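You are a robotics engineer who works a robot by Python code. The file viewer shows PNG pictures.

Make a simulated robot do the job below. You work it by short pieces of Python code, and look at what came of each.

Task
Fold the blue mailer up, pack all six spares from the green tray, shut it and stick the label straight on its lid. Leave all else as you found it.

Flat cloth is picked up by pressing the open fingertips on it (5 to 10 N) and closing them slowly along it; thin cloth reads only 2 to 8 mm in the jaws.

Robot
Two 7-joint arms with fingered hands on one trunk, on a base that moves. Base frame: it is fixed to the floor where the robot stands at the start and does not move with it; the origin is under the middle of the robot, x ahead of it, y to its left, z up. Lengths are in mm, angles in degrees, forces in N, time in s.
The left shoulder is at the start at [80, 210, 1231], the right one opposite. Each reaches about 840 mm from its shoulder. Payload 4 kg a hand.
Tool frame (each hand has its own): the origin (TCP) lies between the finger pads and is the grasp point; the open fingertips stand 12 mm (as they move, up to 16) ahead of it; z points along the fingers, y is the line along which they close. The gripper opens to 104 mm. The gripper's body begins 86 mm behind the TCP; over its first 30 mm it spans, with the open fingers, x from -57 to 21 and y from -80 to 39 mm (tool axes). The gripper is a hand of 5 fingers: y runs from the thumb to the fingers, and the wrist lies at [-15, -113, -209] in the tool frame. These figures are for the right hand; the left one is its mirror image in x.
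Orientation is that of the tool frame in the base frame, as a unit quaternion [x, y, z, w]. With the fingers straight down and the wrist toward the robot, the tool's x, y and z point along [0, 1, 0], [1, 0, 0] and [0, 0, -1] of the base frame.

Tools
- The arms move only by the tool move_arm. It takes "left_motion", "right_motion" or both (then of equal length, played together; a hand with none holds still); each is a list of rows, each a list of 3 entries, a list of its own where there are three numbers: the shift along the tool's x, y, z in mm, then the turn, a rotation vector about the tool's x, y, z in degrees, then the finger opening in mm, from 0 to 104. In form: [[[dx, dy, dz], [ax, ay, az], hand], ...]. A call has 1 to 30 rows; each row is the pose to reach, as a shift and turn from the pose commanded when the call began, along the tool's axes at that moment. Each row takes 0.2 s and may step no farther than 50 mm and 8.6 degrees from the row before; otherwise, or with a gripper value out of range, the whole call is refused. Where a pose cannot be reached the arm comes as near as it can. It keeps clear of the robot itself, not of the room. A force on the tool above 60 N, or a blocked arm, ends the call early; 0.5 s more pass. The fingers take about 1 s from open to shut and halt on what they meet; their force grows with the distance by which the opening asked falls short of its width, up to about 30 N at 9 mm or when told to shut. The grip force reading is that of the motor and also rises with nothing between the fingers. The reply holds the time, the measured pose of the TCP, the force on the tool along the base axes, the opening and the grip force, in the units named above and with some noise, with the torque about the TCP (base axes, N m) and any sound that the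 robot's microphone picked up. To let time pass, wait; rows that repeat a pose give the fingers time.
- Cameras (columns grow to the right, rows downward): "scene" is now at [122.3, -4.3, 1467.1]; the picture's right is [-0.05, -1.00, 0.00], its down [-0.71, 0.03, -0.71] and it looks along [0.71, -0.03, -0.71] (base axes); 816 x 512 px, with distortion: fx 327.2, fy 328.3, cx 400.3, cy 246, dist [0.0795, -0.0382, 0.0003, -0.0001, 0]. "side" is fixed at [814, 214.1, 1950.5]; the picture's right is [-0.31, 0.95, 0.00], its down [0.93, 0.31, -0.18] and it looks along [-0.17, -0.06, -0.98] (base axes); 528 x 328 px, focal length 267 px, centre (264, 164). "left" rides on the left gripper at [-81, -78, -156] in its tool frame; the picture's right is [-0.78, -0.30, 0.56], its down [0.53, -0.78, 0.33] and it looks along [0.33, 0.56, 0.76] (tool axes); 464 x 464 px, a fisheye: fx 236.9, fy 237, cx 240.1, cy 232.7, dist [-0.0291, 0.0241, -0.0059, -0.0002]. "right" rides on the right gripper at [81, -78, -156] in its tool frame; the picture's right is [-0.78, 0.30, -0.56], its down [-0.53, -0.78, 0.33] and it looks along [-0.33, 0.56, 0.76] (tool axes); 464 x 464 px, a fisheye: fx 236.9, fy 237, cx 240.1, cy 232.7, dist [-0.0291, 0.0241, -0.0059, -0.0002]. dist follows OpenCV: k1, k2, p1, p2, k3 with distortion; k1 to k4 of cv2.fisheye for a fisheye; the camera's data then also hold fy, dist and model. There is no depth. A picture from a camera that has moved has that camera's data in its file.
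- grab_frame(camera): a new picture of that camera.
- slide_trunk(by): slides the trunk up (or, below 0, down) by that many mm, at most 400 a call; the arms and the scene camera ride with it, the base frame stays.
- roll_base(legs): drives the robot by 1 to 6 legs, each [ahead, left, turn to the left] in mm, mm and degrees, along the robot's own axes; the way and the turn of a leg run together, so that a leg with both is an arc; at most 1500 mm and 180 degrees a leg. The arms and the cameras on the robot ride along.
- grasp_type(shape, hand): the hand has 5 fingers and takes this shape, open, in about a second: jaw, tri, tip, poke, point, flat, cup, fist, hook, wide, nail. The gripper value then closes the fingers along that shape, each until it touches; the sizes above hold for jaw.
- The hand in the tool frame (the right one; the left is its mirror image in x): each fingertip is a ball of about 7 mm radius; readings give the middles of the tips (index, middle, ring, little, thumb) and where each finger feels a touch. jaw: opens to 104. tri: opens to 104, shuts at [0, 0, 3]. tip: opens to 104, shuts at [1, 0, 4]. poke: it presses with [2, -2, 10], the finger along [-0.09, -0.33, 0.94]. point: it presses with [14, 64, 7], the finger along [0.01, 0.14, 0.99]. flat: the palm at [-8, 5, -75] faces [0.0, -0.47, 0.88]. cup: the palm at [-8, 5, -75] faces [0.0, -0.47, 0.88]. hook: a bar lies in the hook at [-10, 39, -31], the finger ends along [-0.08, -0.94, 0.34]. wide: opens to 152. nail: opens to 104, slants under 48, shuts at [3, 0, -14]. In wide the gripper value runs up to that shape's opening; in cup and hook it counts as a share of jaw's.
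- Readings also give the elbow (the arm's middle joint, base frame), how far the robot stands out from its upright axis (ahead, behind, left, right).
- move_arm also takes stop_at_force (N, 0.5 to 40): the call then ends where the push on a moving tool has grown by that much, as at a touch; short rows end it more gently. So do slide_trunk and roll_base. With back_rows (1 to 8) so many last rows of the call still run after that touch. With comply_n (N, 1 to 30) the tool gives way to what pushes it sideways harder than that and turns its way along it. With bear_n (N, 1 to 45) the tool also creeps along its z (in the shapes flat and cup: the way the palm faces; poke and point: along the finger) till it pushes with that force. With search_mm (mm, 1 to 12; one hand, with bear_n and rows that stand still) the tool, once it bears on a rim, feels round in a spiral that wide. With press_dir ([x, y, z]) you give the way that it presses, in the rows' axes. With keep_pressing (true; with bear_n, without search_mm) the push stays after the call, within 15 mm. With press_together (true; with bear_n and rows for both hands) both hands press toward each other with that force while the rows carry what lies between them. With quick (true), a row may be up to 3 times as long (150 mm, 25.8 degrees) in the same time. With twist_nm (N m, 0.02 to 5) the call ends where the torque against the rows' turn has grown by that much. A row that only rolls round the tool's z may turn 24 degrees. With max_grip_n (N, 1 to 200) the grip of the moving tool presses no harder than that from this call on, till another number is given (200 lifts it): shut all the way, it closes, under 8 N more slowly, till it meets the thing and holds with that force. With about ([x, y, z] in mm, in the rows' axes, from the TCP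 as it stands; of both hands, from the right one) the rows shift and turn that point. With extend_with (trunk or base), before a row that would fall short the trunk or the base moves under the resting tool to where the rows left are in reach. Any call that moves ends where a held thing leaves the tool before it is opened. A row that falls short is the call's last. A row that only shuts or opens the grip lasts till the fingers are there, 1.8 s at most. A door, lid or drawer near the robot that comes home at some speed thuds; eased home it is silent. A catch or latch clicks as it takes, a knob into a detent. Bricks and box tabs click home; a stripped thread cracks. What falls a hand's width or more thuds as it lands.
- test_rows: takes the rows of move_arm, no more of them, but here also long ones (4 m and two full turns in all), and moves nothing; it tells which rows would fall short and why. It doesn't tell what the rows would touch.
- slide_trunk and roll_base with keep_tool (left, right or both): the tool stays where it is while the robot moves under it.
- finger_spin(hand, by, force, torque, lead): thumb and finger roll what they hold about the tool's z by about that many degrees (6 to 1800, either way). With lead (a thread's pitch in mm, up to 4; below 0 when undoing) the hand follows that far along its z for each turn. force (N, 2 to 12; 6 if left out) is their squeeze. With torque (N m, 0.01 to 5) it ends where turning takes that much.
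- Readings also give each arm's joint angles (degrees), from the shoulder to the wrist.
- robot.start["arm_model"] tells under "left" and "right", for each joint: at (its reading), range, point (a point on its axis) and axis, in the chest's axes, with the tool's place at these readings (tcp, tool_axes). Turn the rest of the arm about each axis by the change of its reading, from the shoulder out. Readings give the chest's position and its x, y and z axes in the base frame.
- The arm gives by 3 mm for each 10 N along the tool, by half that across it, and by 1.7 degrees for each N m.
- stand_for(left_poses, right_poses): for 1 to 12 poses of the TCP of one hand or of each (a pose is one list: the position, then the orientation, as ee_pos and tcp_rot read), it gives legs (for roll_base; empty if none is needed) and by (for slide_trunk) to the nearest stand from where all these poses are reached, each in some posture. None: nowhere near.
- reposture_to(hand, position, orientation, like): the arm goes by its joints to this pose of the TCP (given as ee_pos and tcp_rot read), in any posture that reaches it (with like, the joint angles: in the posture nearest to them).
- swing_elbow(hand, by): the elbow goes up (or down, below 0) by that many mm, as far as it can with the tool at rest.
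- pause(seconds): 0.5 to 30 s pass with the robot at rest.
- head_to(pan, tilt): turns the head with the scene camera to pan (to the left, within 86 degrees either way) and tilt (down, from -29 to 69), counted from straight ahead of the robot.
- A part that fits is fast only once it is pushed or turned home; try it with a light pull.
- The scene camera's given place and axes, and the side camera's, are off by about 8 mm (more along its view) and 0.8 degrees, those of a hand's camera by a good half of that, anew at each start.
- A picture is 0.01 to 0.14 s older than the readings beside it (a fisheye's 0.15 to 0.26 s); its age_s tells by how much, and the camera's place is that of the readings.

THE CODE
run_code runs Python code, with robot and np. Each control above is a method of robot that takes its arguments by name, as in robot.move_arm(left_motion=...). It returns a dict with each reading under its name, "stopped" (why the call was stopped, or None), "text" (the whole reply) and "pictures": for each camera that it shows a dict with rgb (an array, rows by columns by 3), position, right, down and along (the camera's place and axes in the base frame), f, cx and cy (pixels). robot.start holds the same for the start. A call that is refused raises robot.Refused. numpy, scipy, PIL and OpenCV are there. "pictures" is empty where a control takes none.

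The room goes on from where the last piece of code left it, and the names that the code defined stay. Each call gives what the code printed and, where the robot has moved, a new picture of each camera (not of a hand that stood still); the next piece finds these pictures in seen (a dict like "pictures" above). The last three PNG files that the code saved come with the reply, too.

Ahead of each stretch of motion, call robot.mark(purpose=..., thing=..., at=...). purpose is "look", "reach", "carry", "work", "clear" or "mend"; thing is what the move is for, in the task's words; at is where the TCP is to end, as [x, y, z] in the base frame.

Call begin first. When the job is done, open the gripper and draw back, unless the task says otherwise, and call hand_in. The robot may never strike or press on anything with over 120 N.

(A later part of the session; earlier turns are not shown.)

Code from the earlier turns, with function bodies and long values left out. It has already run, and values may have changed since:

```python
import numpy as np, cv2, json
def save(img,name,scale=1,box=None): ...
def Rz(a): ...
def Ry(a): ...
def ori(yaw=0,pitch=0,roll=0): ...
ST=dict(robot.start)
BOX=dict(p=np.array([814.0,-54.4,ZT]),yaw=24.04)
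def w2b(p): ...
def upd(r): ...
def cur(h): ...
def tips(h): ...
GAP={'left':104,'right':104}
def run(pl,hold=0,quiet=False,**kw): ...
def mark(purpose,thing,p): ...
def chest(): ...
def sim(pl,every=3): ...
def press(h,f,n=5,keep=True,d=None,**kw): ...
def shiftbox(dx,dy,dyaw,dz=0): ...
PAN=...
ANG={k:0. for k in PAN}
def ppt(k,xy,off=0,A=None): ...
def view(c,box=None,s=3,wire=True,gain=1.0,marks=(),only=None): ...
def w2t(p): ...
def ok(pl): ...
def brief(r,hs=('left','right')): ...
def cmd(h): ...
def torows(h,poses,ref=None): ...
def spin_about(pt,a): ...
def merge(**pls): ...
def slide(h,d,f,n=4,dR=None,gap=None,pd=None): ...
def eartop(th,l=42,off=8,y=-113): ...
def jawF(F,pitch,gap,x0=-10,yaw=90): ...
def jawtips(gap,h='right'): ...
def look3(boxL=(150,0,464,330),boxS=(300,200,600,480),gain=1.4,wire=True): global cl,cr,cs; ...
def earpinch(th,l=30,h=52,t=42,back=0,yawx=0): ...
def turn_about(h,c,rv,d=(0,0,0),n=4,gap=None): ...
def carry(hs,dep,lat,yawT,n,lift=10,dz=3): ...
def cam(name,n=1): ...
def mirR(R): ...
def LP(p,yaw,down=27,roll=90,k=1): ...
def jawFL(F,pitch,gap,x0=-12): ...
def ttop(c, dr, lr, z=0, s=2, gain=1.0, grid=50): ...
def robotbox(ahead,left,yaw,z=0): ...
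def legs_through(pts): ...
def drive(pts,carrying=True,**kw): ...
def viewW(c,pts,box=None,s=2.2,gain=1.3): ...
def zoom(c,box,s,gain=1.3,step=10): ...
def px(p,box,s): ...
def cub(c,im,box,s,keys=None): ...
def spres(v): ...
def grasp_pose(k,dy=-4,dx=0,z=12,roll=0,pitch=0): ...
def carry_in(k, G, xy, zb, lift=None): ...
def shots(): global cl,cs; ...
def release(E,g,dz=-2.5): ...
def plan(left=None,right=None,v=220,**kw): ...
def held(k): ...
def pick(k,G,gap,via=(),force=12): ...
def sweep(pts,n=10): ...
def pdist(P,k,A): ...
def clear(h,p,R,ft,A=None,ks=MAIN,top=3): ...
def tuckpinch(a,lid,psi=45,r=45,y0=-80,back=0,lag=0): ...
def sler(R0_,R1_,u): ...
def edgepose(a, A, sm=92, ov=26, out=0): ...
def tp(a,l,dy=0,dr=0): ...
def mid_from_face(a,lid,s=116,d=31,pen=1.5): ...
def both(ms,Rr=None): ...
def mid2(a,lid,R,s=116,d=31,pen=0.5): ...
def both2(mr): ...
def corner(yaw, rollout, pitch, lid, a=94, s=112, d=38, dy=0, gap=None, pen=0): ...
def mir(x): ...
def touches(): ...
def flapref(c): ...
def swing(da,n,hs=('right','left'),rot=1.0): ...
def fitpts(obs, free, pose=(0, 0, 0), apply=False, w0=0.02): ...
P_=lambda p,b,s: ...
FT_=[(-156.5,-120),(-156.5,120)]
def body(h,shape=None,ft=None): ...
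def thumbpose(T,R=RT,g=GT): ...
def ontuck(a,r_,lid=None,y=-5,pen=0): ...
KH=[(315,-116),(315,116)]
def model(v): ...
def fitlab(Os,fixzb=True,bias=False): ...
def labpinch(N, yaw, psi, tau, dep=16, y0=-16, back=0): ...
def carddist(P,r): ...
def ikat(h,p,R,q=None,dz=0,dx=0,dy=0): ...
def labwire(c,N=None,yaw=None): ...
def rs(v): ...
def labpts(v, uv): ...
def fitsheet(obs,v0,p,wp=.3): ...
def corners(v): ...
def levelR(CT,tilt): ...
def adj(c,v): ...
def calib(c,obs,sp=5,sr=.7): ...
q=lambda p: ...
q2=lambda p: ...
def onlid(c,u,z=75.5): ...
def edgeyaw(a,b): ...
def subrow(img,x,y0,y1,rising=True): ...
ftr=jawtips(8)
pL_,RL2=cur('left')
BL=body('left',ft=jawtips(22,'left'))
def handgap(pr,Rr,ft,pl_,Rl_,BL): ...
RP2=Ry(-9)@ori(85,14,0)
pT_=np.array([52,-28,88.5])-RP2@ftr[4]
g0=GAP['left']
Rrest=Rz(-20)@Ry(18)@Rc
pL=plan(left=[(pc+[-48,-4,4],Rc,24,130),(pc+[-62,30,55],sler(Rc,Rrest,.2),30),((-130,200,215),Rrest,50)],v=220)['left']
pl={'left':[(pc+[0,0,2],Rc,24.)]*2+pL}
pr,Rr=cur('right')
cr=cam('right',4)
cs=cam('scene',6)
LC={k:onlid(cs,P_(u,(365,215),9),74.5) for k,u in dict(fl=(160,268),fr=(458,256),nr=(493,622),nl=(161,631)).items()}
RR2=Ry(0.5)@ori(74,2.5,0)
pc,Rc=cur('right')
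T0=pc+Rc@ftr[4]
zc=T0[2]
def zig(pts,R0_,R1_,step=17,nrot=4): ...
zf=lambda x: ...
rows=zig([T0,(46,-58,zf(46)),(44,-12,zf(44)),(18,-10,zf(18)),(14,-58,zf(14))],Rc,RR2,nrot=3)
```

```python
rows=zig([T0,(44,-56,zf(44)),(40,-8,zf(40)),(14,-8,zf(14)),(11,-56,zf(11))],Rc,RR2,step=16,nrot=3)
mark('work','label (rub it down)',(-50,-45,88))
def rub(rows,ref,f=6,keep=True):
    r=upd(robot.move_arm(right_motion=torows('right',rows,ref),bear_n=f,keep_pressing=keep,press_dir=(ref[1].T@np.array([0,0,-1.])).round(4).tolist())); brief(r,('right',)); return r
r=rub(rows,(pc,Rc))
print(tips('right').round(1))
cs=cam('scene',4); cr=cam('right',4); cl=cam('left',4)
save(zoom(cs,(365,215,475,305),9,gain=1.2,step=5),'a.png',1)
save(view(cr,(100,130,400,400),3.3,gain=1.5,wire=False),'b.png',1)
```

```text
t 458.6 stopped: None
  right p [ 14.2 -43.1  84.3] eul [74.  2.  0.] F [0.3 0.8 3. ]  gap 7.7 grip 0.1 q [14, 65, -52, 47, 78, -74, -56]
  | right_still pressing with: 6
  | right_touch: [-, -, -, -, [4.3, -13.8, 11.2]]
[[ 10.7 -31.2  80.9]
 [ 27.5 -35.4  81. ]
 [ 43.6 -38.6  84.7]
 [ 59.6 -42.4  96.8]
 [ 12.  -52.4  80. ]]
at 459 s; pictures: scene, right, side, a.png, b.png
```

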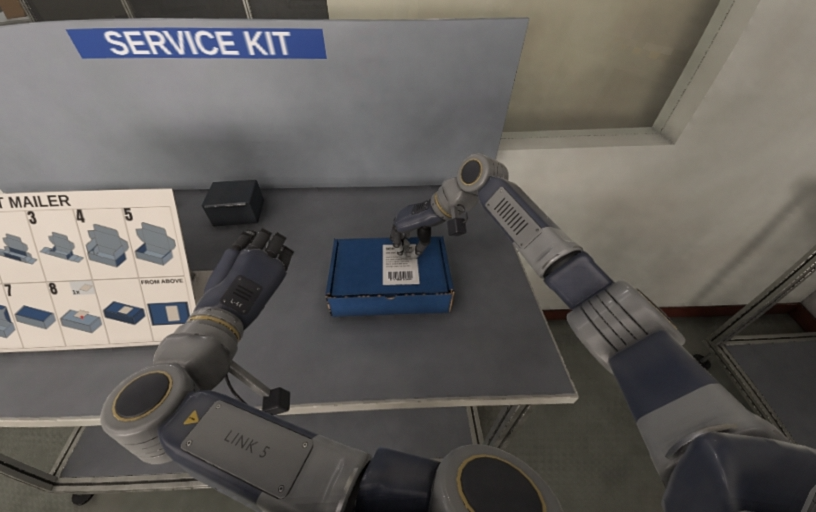

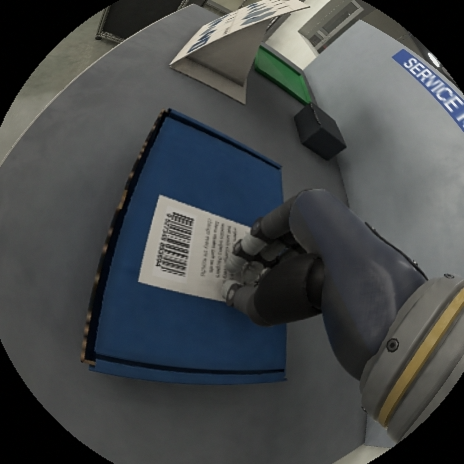

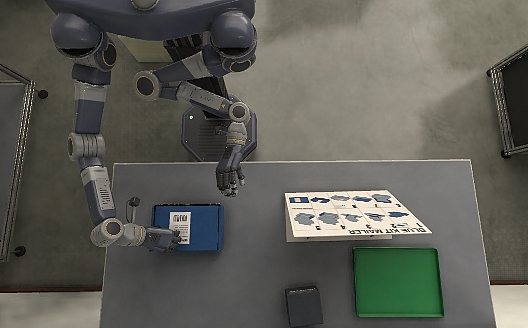

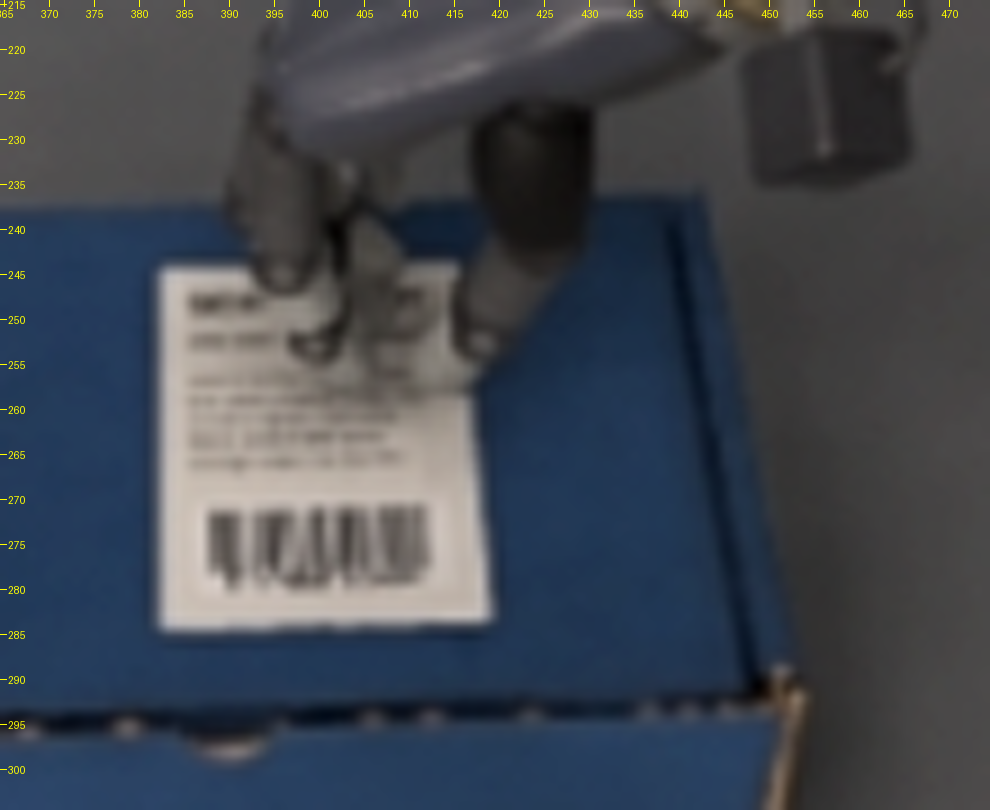

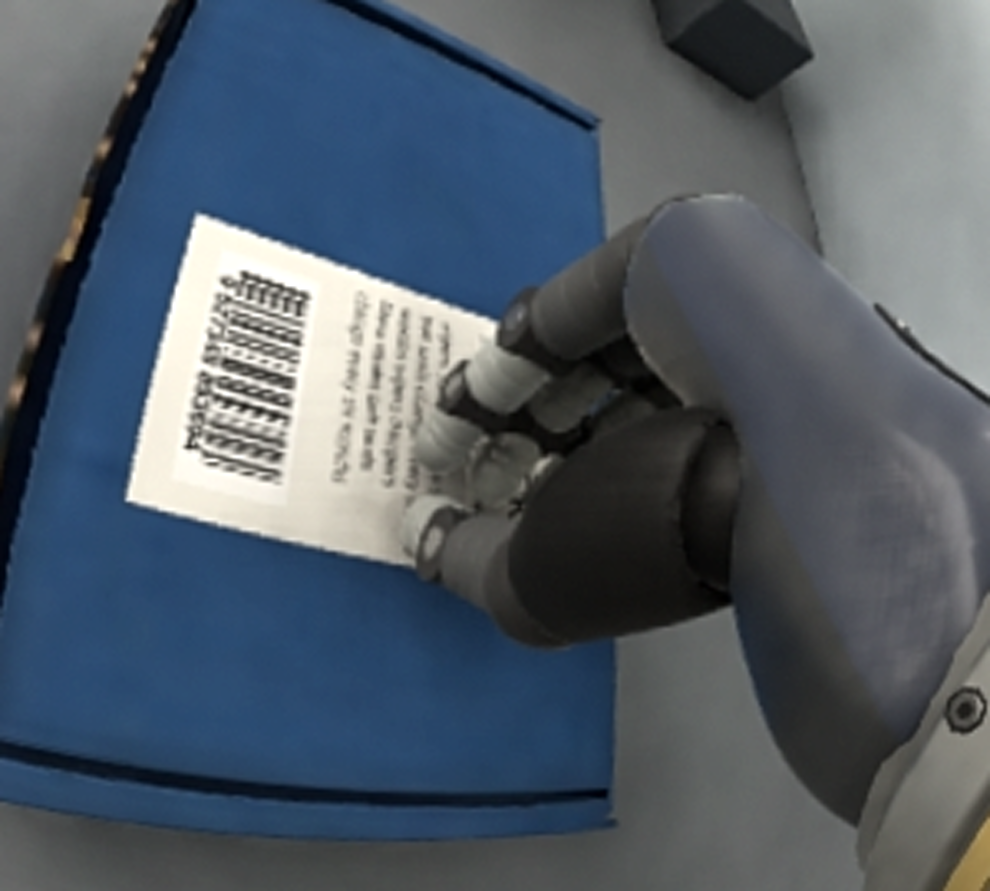

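```python
pc,Rc=cur('right'); T0=pc+Rc@ftr[4]; z0=T0[2]; x0=T0[0]
zf=lambda x:z0-0.03*(x0-x)
RR3=Ry(-1.5)@ori(74,-1,0); print((ftr@RR3.T).round(1))
rows=zig([T0,(-53,-54,zf(-53)),(-53,-28,zf(-53)),(-20,-22,zf(-20)),(-24,-14,zf(-24)),(-52,-8,zf(-52)),(44,-8,zf(44))],Rc,RR3,step=15,nrot=2) if False else zig([T0,(-54,-54,zf(-54)),(-54,-8,zf(-54)),(44,-8,zf(44))],Rc,RR3,step=13,nrot=2)
print(len(rows),ok({'right':rows}))
mark('work','label (rub it down)',rows[-1][0])
r=rub(rows,(pc,Rc),f=8,keep=False)
print(tips('right').round(1))
```

```text
[[ -2.6  12.2  -4.2]
 [ 13.7   7.5  -3.8]
 [ 29.3   4.1   0.6]
 [ 43.9   1.7  13.5]
 [ -3.2 -11.6  -2.8]]
17 True
t 462.5 stopped: None
  right p [47.2  2.1 83.6] eul [74. -0. -1.] F [-3.6 -0.4  5.8]  gap 7.7 grip 0.1 q [1, 72, -48, 29, 75, -70, -59]
  | right_touch: [[6.3, 8.4, 11.2], [-6.4, 7.6, 9.9], -, -, [-0.3, -9.2, 9.3]]
[[43.2 11.7 80.5]
 [60.2  8.8 79.5]
 [76.6  6.6 84. ]
 [92.5  3.4 96.5]
 [49.9 -4.4 82.3]]
at 462 s; pictures: scene, right, side
```

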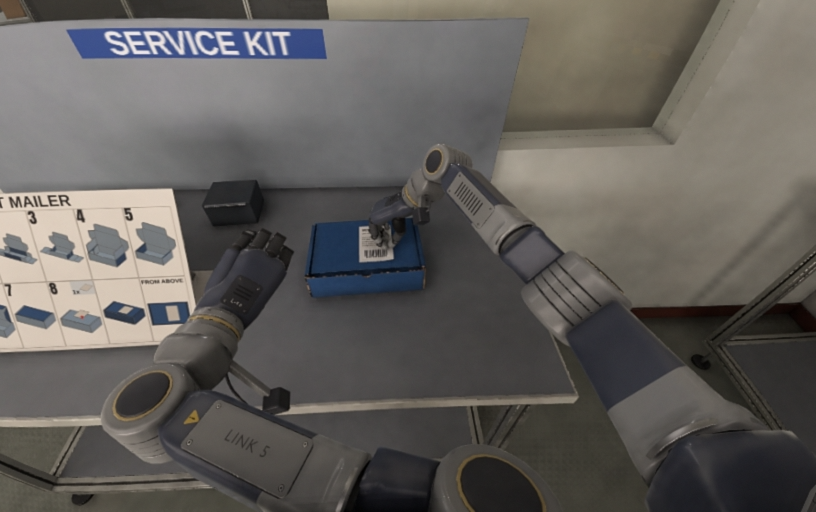

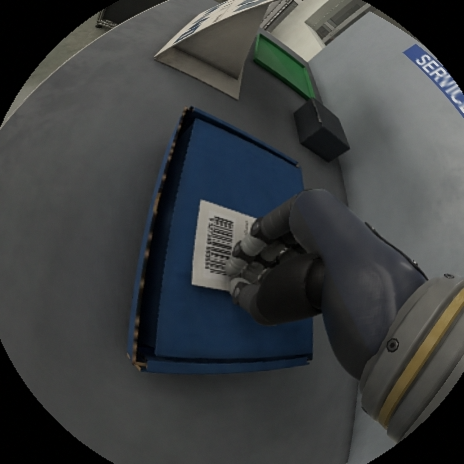

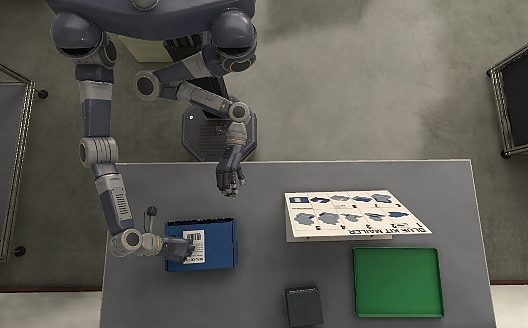

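```python
cs=cam('scene',6); cr=cam('right',4); cl=cam('left',5); ct=cam('side',8)
save(zoom(cs,(295,205,440,305),7,gain=1.4,step=10),'a.png',1)
save(view(cr,(110,90,350,390),3.4,gain=1.7,wire=False),'b.png',1)
save(view(cl,(320,60,464,290),4.4,gain=1.5,wire=False),'c.png',1)
print(r['text'][-900:])
```

```text
.5, 74.1, 47.9]
left_elbow: [527.4, -258.4, 1134.8]
right_ee_pos: [992.7, -27.7, 936.8]
right_tcp_rot: [-0.029, 1.0, -0.004, 0.01]
right_force: [-3.3, -1.6, 5.8]
right_moment: [0.02, 0.04, 0.03]
right_finger_gap: 7.7
right_grip_force: 0.1
right_shape: jaw
right_fingertips: [[6.6, 8.1, 2.9], [-10.6, 10.0, 4.2], [-27.0, 12.4, 0.0], [-43.4, 13.6, -12.2], [-4.3, -5.5, 1.4]]
right_touch: [[6.3, 8.4, 11.2], [-6.4, 7.6, 9.9], -, -, [-0.3, -9.2, 9.3]]
right_joint angles: [0.6, 71.9, -48.5, 29.3, 75.3, -70.4, -59.1]
right_elbow: [785.5, -338.1, 1122.8]
right joints allow a turn about the tool's z of: [130.0, -10.0]
trunk travel left (down, up): [-605.0, 235.0]
robot x, y, heading: [371.3, -236.9, 18.4]
stands out: [721.0, 270.0, 289.0, 303.0]
chest position: [373.9, -236.4, 1230.3]
chest axes: [[0.9484, 0.317, -0.0017], [-0.317, 0.9484, 0.0005], [0.0017, 0.0001, 1.0]]
head pan, tilt: [-2.6, 44.9]
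at 462 s; pictures: a.png, b.png, c.png
```

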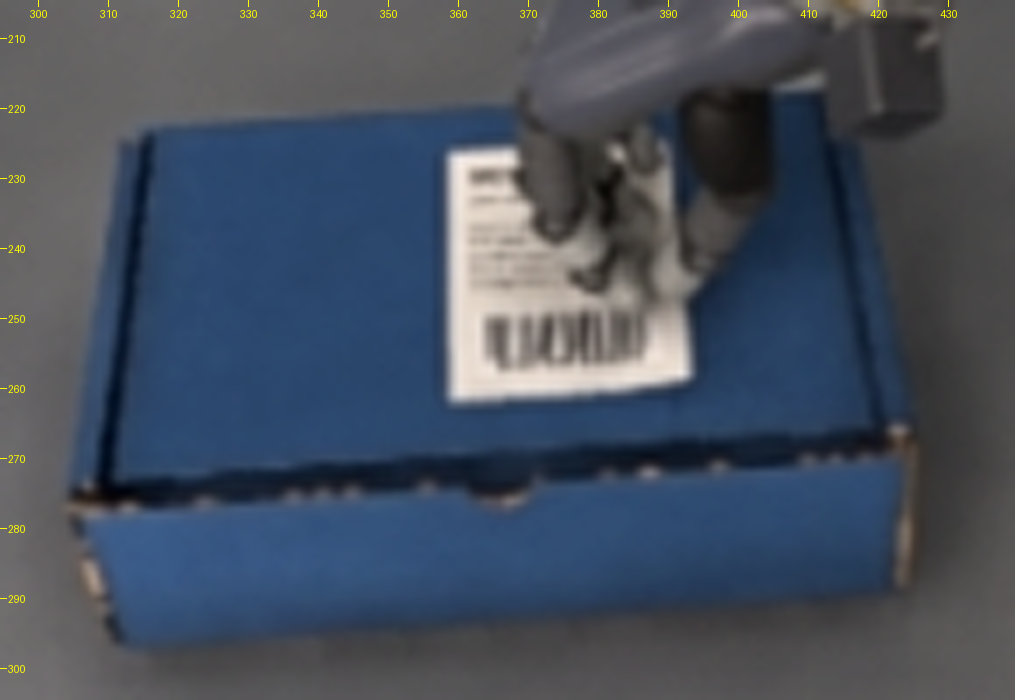

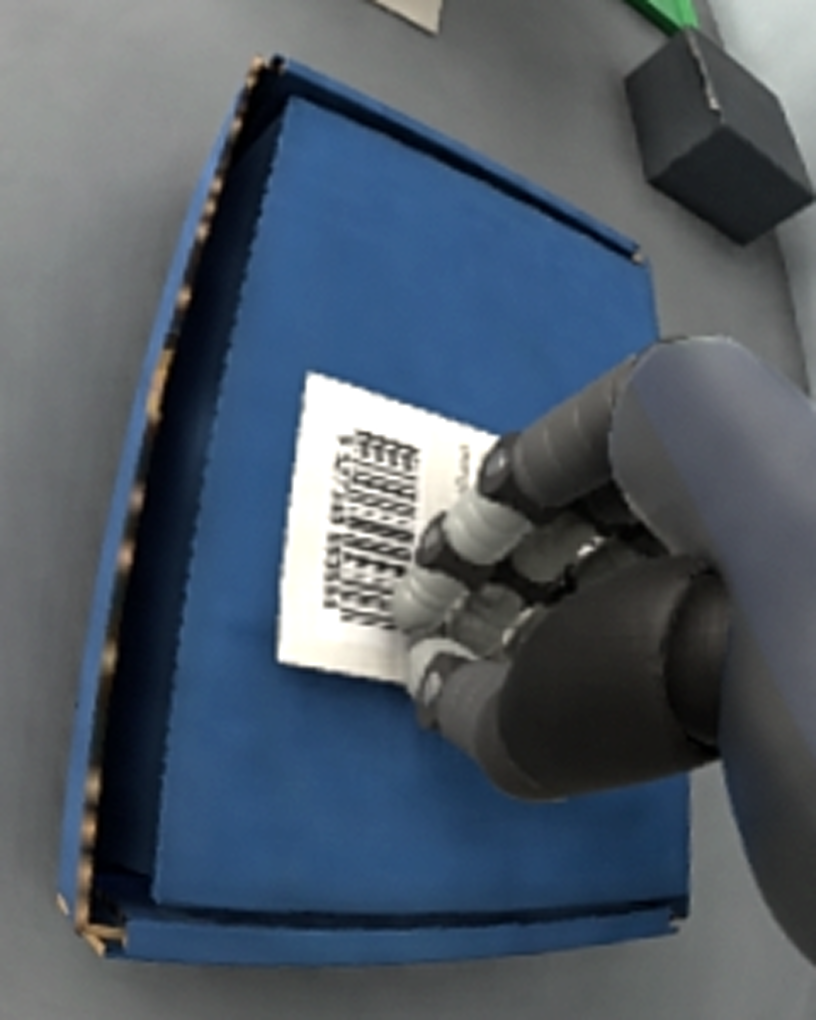

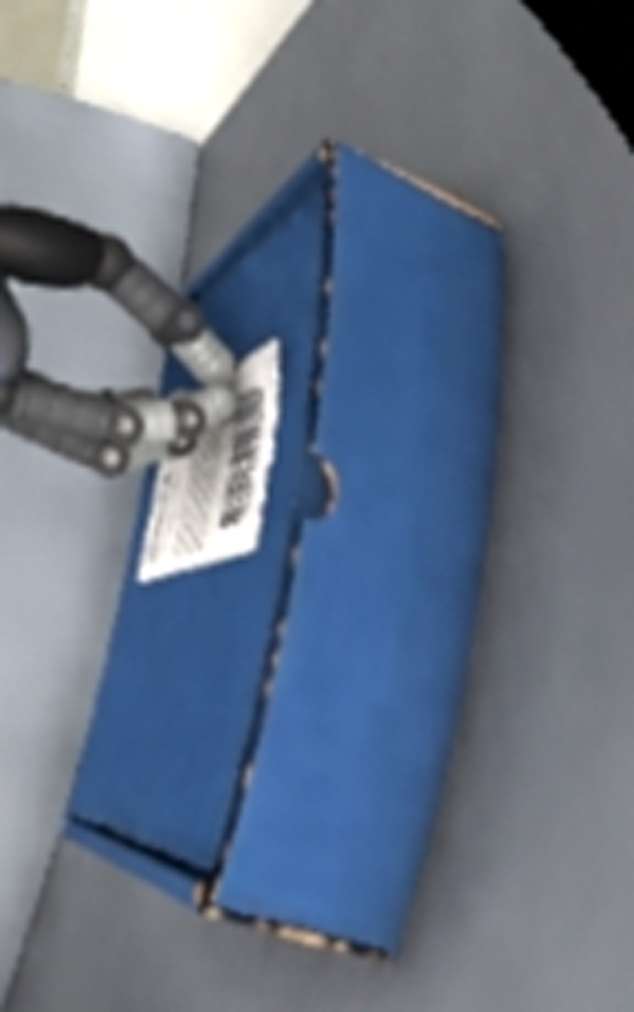

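```python
pc,Rc=cur('right')
mark('mend','blue mailer (draw the lid forward)',pc+[-14,0,0])
rows=[(pc+[-14*u,0,0],Rc,8.) for u in (.3,.65,.9,1,1)]
r=rub(rows,(pc,Rc),f=5,keep=False)
cs=cam('scene',4); cr=cam('right',4)
save(zoom(cs,(295,205,440,305),7,gain=1.4,step=10),'a.png',1)
save(view(cr,(110,90,350,390),3.4,gain=1.7,wire=False),'b.png',1)
```

```text
t 464.0 stopped: None
  right p [35.4  2.5 83.6] eul [74. -0. -1.] F [1.3 1.2 4.6]  gap 9.6 grip 0.1 q [4, 69, -49, 37, 74, -71, -55]
  | right_touch: [[10.4, 13.5, 11.8], -, -, -, -]
at 464 s; pictures: scene, right, side, a.png, b.png
```

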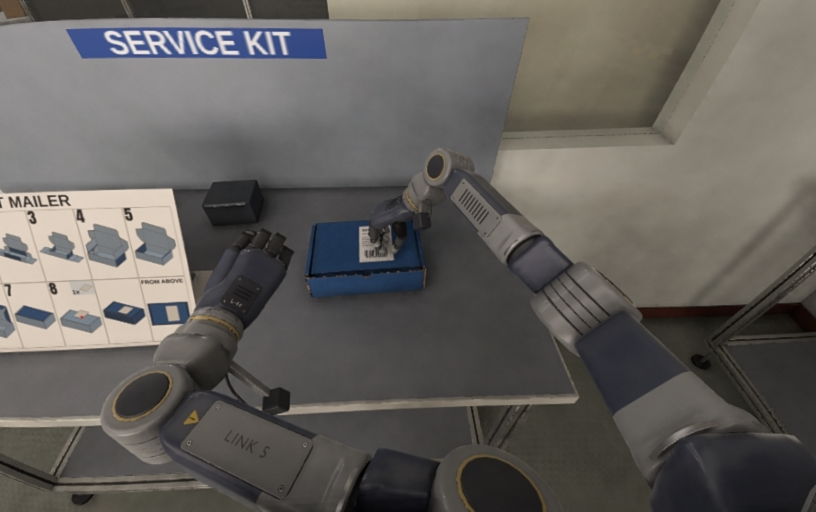

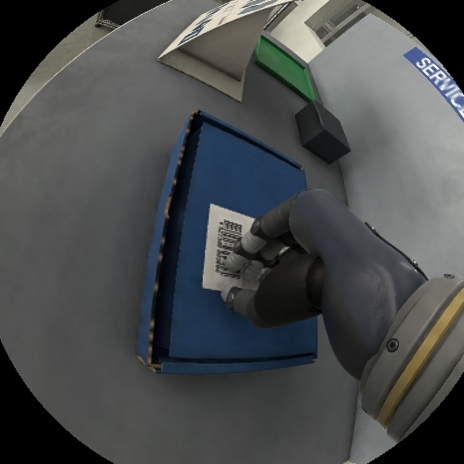

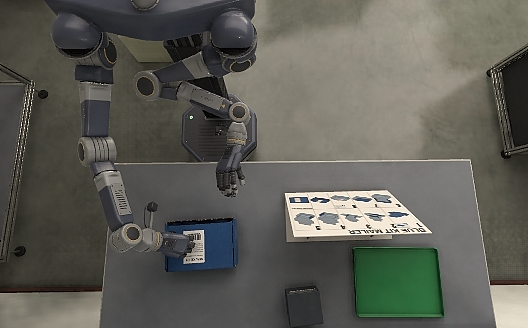

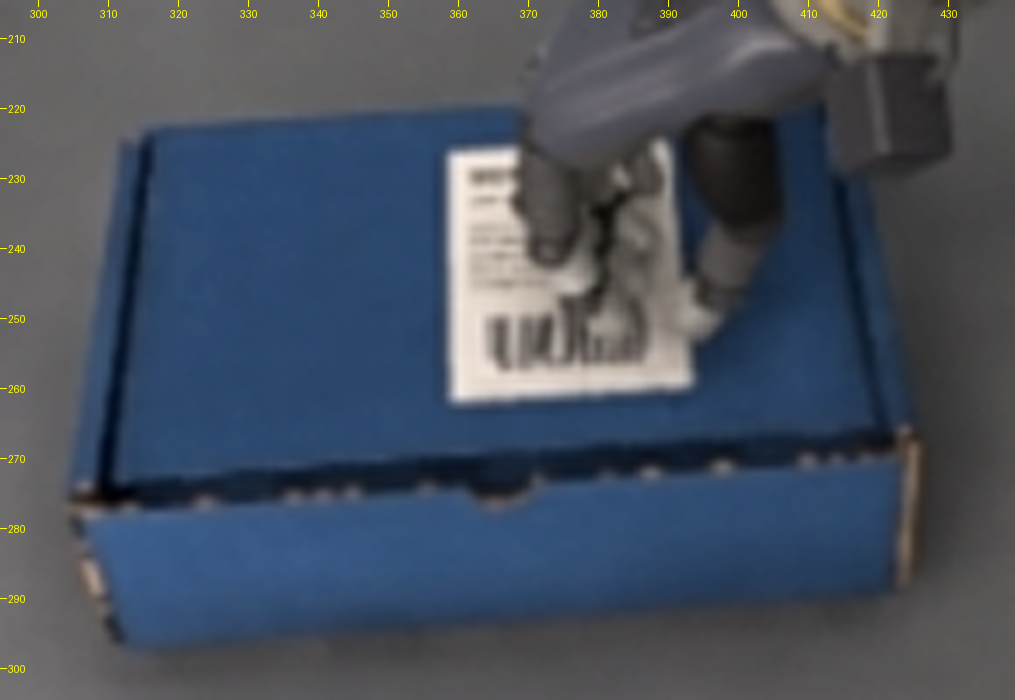

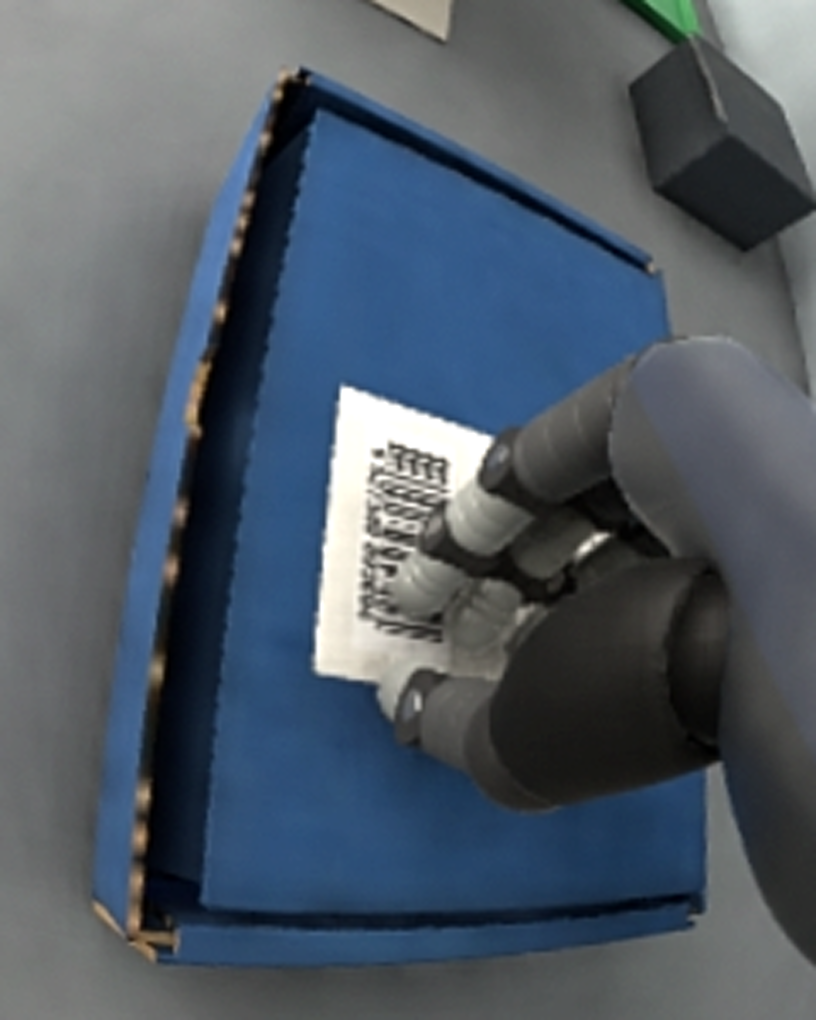

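```python
pc,Rc=cur('right')
mark('mend','blue mailer (draw the lid forward)',(150,40,70))
pl=plan(right=[(pc+[6,-6,42],Ry(-6)@Rz(-10)@Rc,8)],v=130); 
r=run(pl,hold=1)
cs=cam('scene',6); cr=cam('right',4); cl=cam('left',5); ct=cam('side',8)
save(zoom(cs,(295,205,440,305),7,gain=1.4,step=10),'a.png',1)
save(zoom(cr,(110,110,370,390),3.7,gain=1.7,step=20),'b.png',1)
save(zoom(ct,(158,210,246,280),11,gain=1.5,step=5),'c.png',1)
```

```text
t 465.9 stopped: None
  right p [ 39.6  -4.5 125.7] eul [64.  2. -7.] F [-0.  -1.  -0.5]  gap 8.3 grip 0.1 q [10, 67, -51, 54, 65, -67, -38]
at 466 s; pictures: scene, right, side, a.png, b.png, c.png
```

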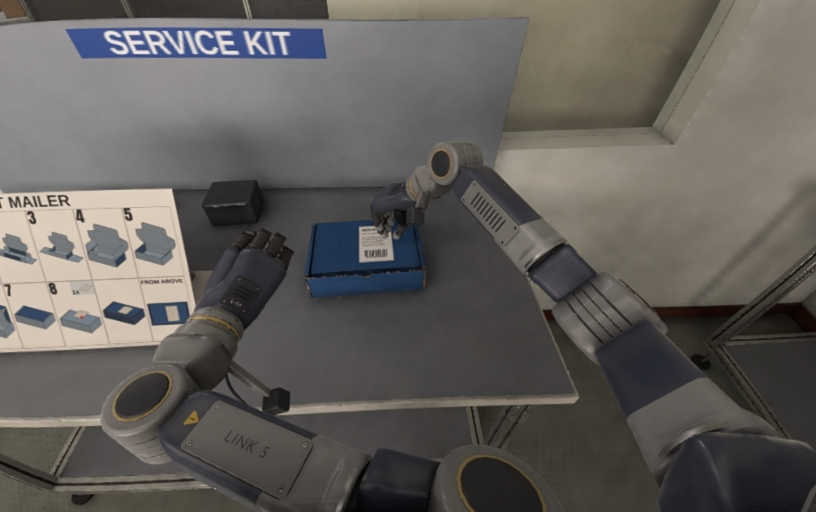

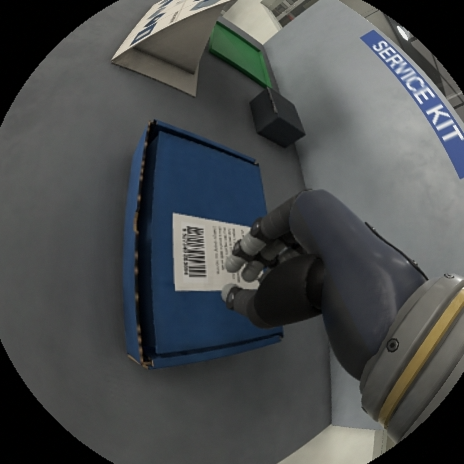

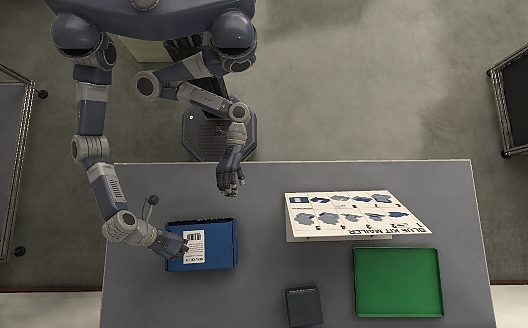

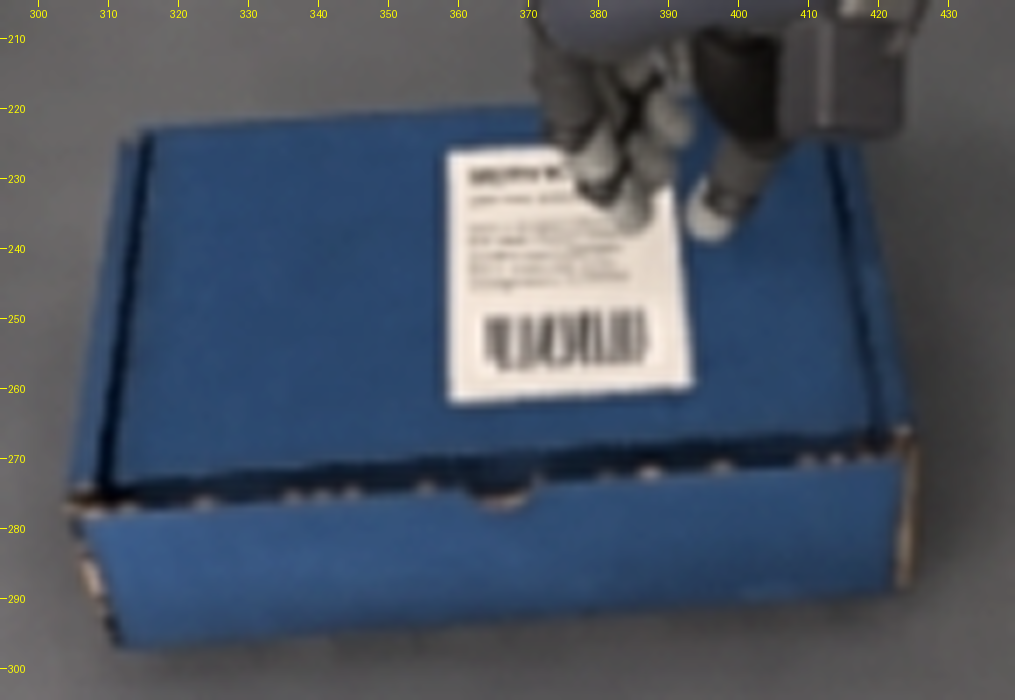

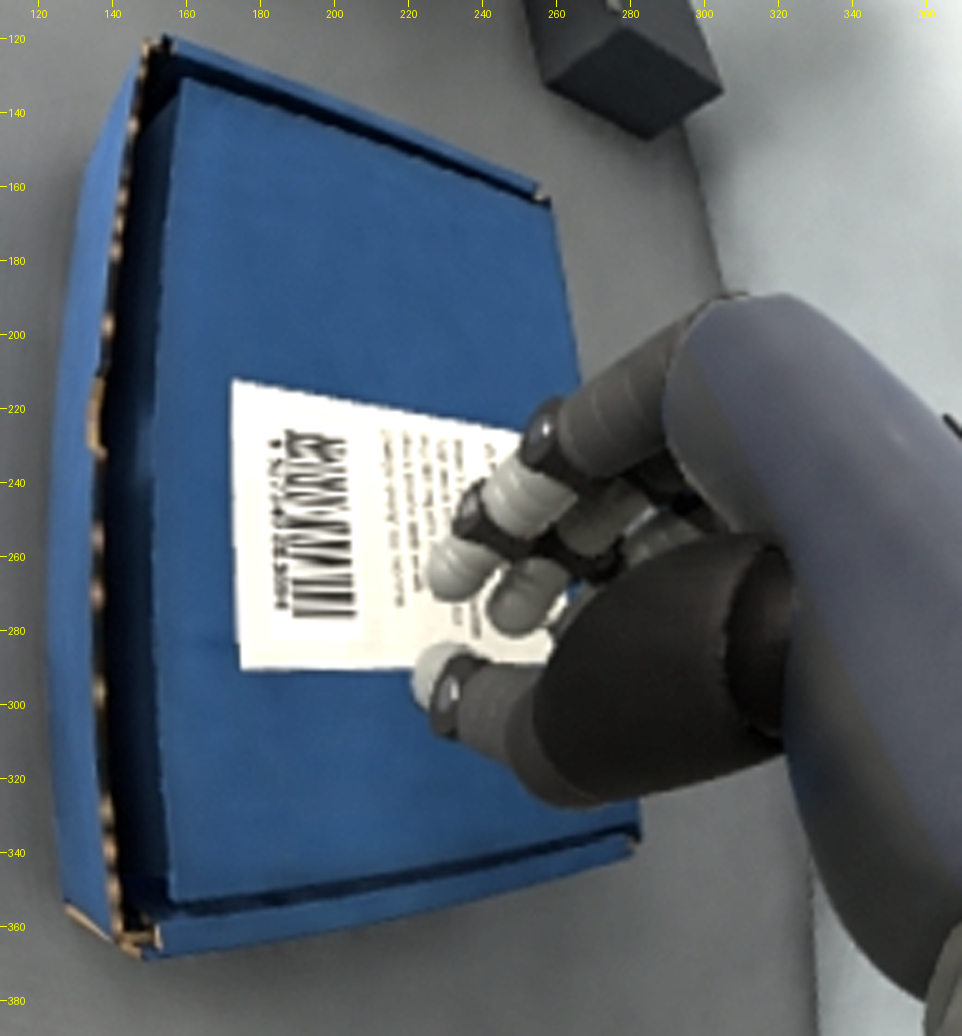

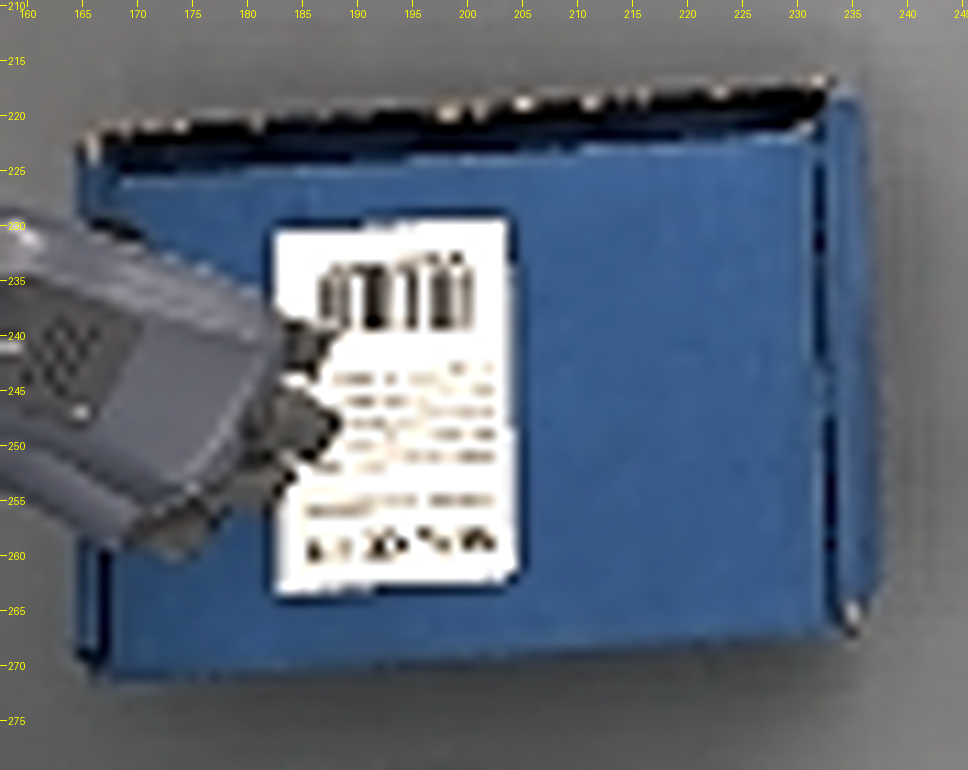

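```python
OLD=dict(p=BOX['p'].copy(),yaw=BOX['yaw'])
shiftbox(62,48,2.3); ANG.update(back=84,lid=98,tuck=80,front=85)
sS=lambda p:P_(p,(295,205),7); sR=lambda p:P_(p,(110,110),3.7)
print(PAN['outL'],PAN['rimL'])
BE=[(156.5,-116),(156.5,116)]
obs=[(cs,sS((120,650)),'base',(-82,128)),(cs,sS((912,588)),'base',(-82,-128))]+[(cs,sS(p),'front',FT_) for p in [(300,500),(700,468)]]+[(cs,sS(p),'lid',BE,-1.5) for p in [(160,131),(480,105)]]+[(cs,sS(p),'lid',KH,-1.5) for p in [(250,472),(800,436)]]
obs+=[(cs,sS((122,142)),'base',(81,129),75.5),(cs,sS((860,140)),'base',(81,-129),75.5)]
fitpts(obs,('back','lid','front'),pose=(1,1,1),apply=True,w0=.05)
obs=[(cr,sR((66,905)),'base',(-82,-128)),(cr,sR((150,960)),'base',(-81,-129),75.5),(cr,sR((633,853)),'base',(81,-129),75.5),(cr,sR((170,36)),'base',(-81,129),75.5),(cr,sR((540,180)),'base',(81,129),75.5),(cr,sR((183,78)),'lid',(315,116),-1.5),(cr,sR((172,902)),'lid',(315,-116),-1.5),(cr,sR((551,205)),'lid',(156.5,116),-1.5),(cr,sR((640,825)),'lid',(156.5,-116),-1.5)]+[(cr,sR(p),'front',FT_) for p in [(124,200),(98,600),(108,830)]]
fitpts(obs,('back','lid','front'),pose=(1,1,1),w0=.05)
print(ANG,ppt('lid',(156.5,0)).round(1),ppt('lid',(315,0)).round(1),ppt('tuck',(385,0)).round(1))
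print('tips',tips('right').round(0),'label',[onlid(cs,sS(u),73).round(0).tolist() for u in [(447,153),(450,403),(694,386)]])
print('left',cur('left')[0],w2b(ST['left_elbow']),'shoulder',w2b(chest()[0]+chest()[1]@np.array([77,-210,0.])))
```

```text
('base', (0, 128), (1, 0, 0), [(-81, 128), (-81, 202), (81, 202), (81, 128)]) ('outL', (0, 202), (1, 0, 0), [(-78, 202), (-78, 209), (78, 209), (78, 202)])
fit [-3.1 13.7  0. ] {'back': 84.9, 'lid': 97.2, 'front': 86.2} res [ 0.6  0.4 -0.8  1.  -0.3  0.3 -0.6  0.6  0.1 -0.1  0.7  0.2 -0.5 -5.4]
fit [ -2.4 -10.8  -0.2] {'back': 86.8, 'lid': 95.3, 'front': 84.7} res [-0.3  0.4  1.   0.1 -0.5  1.1  0.1 -0.9 -0.5  0.9 -0.3 -0.4 -0.  -0.6  0.3  1.5 -0.5 -2.   0.4 -0.1 -0.3]
{'base': 0.0, 'front': 86.21339405108745, 'back': 84.92493681161524, 'lid': 97.1697621015756, 'tuck': 80, 'fearL': 90, 'bearL': 90, 'dustL': 90, 'outL': 90, 'rimL': 90, 'inL': 90, 'fearR': 90, 'bearR': 90, 'dustR': 90, 'outR': 90, 'rimR': 90, 'inR': 90} [87.7  0.  75.2] [-70.7   0.   69.4] [-80.3   0.    0.1]
tips [[-22. -53. 121.]
 [ -7. -61. 124.]
 [  8. -67. 129.]
 [ 21. -74. 144.]
 [-27. -77. 122.]] label [[69.0, 18.0, 73.0], [-49.0, 17.0, 73.0], [-49.0, -60.0, 73.0]]
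left [-183.1  144.1  216.4] [-531.1 -102.3  281.6] shoulder [-598.5 -240.9  375.5]
at 466 s; pictures: none, as the robot has not moved
```

```python
shiftbox(-1.5,-10,-0.1); ANG.update(back=85.5,lid=96.5,front=85)
print(w2t((*ST['robot x, y, heading'][:2],853)).round(0))
pl_,Rl_=cur('left'); pr_,Rr_=cur('right'); print(pl_,Rl_[:,2].round(2),Rl_[:,1].round(2),pr_)
f0L=jawtips(0,'left'); f0R=jawtips(0)
RSL=Ry(6)@Rl_; print((f0L@RSL.T).round(0))
k=np.argmax((f0L@RSL.T)[:,0]); pSL=np.array([-85-8.5-3,0,45])-RSL@f0L[k]; print(k,pSL,clear('left',pSL,RSL,f0L,top=4))
print(ikat('left',pSL,RSL,dx=40))
RH=Ry(-30)@ori(72,8,0); print((f0R@RH.T).round(0))
for xx in (96,100,104,108):
    pHk=np.array([xx,0,70.])-RH@(f0R[0]+f0R[4])/2; print(xx,clear('right',pHk,RH,f0R,ks=['lid','back'],top=3))
print(ikat('right',np.array([112,0,72.]),RH,dx=40),ikat('right',np.array([112,0,100.]),RH,dx=40))
```

```text
[-343.  339.   -0.]
[-181.9  153.8  216.4] [ 0.8  0.2 -0.5] [ 0.6 -0.6  0.6] [-19.8 -55.3 125.7]
[[ 6. -8. -3.]
 [10.  5.  8.]
 [12. 15. 21.]
 [ 8. 22. 38.]
 [-3.  6. -6.]]
2 [-108.4  -15.    24.3] [(2, 'front', 'ring'), (6, 'table', 'cam'), (12, 'tuck', 'middle'), (20, 'lid', 'little')]
(array([ -92.7,   62.3,  127.6,   94.2, -114.4,   32.6,   10.4]), np.float64(0.0019965416946447216), np.float64(0.0003279738752952376), array([-577.2,  -82.8,  247.2]), array([-330.4,   14.8,  105.9]))
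[[-1.  9. -4.]
 [13.  4.  4.]
 [24. -1. 15.]
 [30. -5. 33.]
 [ 0. -7. -5.]]
96 [(-1, 'back', 'index'), (0, 'lid', 'index'), (61, 'table', 'thumb')]
100 [(0, 'back', 'thumb'), (0, 'lid', 'thumb'), (61, 'table', 'thumb')]
104 [(1, 'back', 'thumb'), (1, 'lid', 'thumb'), (61, 'table', 'thumb')]
108 [(3, 'back', 'thumb'), (3, 'lid', 'thumb'), (61, 'table', 'thumb')]
(array([ -4.7,  64.3, -37.9,  25.6,  81.3, -40.9, -91.7]), np.float64(0.001703478078557029), np.float64(0.0004276243769845549), array([-292.9, -238.4,  231.4]), array([  -9.2, -139.2,  223. ])) (array([ -3.1,  65.6, -39.8,  29.9,  78.7, -42.8, -85.6]), np.float64(0.0010015003849767835), np.float64(0.00027694848253967787), array([-289.8, -246.3,  237.7]), array([  -9.2, -139.2,  251. ]))
at 466 s; pictures: none, as the robot has not moved
```

```python
mark('mend','blue mailer (square the back wall)',(100,0,72))
r=upd(robot.roll_base(legs=[[40,0,0]])); brief(r); print(w2t((*ST['robot x, y, heading'][:2],853)).round(0))
cs=cam('scene',4); cr=cam('right',3)
save(view(cs,(280,200,450,330),6,gain=1.4),'a.png',1)
RSL=ori(-12,42,0); k=np.argmax((f0L@RSL.T)[:,0]); print((f0L@RSL.T).round(0),k)
pSL=np.array([-86-7-2,0,48])-RSL@f0L[k]; print(pSL,clear('left',pSL,RSL,f0L,top=4))
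RH=Ry(-30)@ori(78,8,0); mid=RH@(f0R[0]+f0R[4])/2
pl_,Rl_=cur('left'); pr_,Rr_=cur('right')
pL=plan(left=[(pSL+[-45,20,35],RSL,0),(pSL,RSL,0,90)],v=200)['left']
pR=plan(right=[(np.array([100,-10,108])-mid,RH,0),(np.array([113,0,90])-mid,RH,0,100),(np.array([113,0,68])-mid,RH,0,80)],v=160)['right']
pl=merge(left=(pL,0),right=(pR,max(0,len(pL)-len(pR)))); print(len(pL),len(pR),ok(pl))
print([clear('right',p,R,f0R,top=1)[0][0] for p,R,g in pR],[clear('left',p,R,f0L,top=1)[0][0] for p,R,g in pL])
sim({'left':pL},4)
```

```text
t 467.4 stopped: None
  left p [-141.5  151.6  215.5] eul [-48.  33.  50.] F [0.8 0.2 0.3]  gap 49.4 grip 0.0 q [-74, 70, 117, 135, -152, 74, 48]
  right p [ 20.7 -55.4 124.6] eul [62.  2. -7.] F [-0.5  0.1 -0.4]  gap 8.3 grip 0.0 q [10, 67, -51, 54, 65, -67, -38]
[-301.  338.   -0.]
[[ 6. -8.  2.]
 [10.  9.  2.]
 [11. 25.  5.]
 [ 8. 41. 16.]
 [-4.  1. -8.]] 2
[-106.4  -25.2   42.6] [(0, 'front', 'ring'), (11, 'tuck', 'ring'), (20, 'lid', 'little'), (26, 'table', 'thumb')]
11 9 True
[36, 33, 30, 26, 22, 19, 15, 10, 6] [126, 108, 89, 73, 57, 46, 36, 26, 14, 5, 0]
left 0 [-77, 71, 119, 133, -151, 70, 49] err 0 0 elb [-504.  -98.  286.] wr [-370.  170.  267.]
left 4 [-87, 78, 134, 119, -135, 55, 51] err 0 0 elb [-551. -109.  325.] wr [-368.   88.  191.]
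left 8 [-87, 71, 133, 102, -127, 45, 53] err 0 0 elb [-549. -101.  291.] wr [-338.   43.  134.]
left 10 [-86, 67, 130, 98, -125, 41, 53] err 0 0 elb [-548.  -95.  272.] wr [-323.   36.  122.]
at 467 s; pictures: scene, right, left, side, a.png
```

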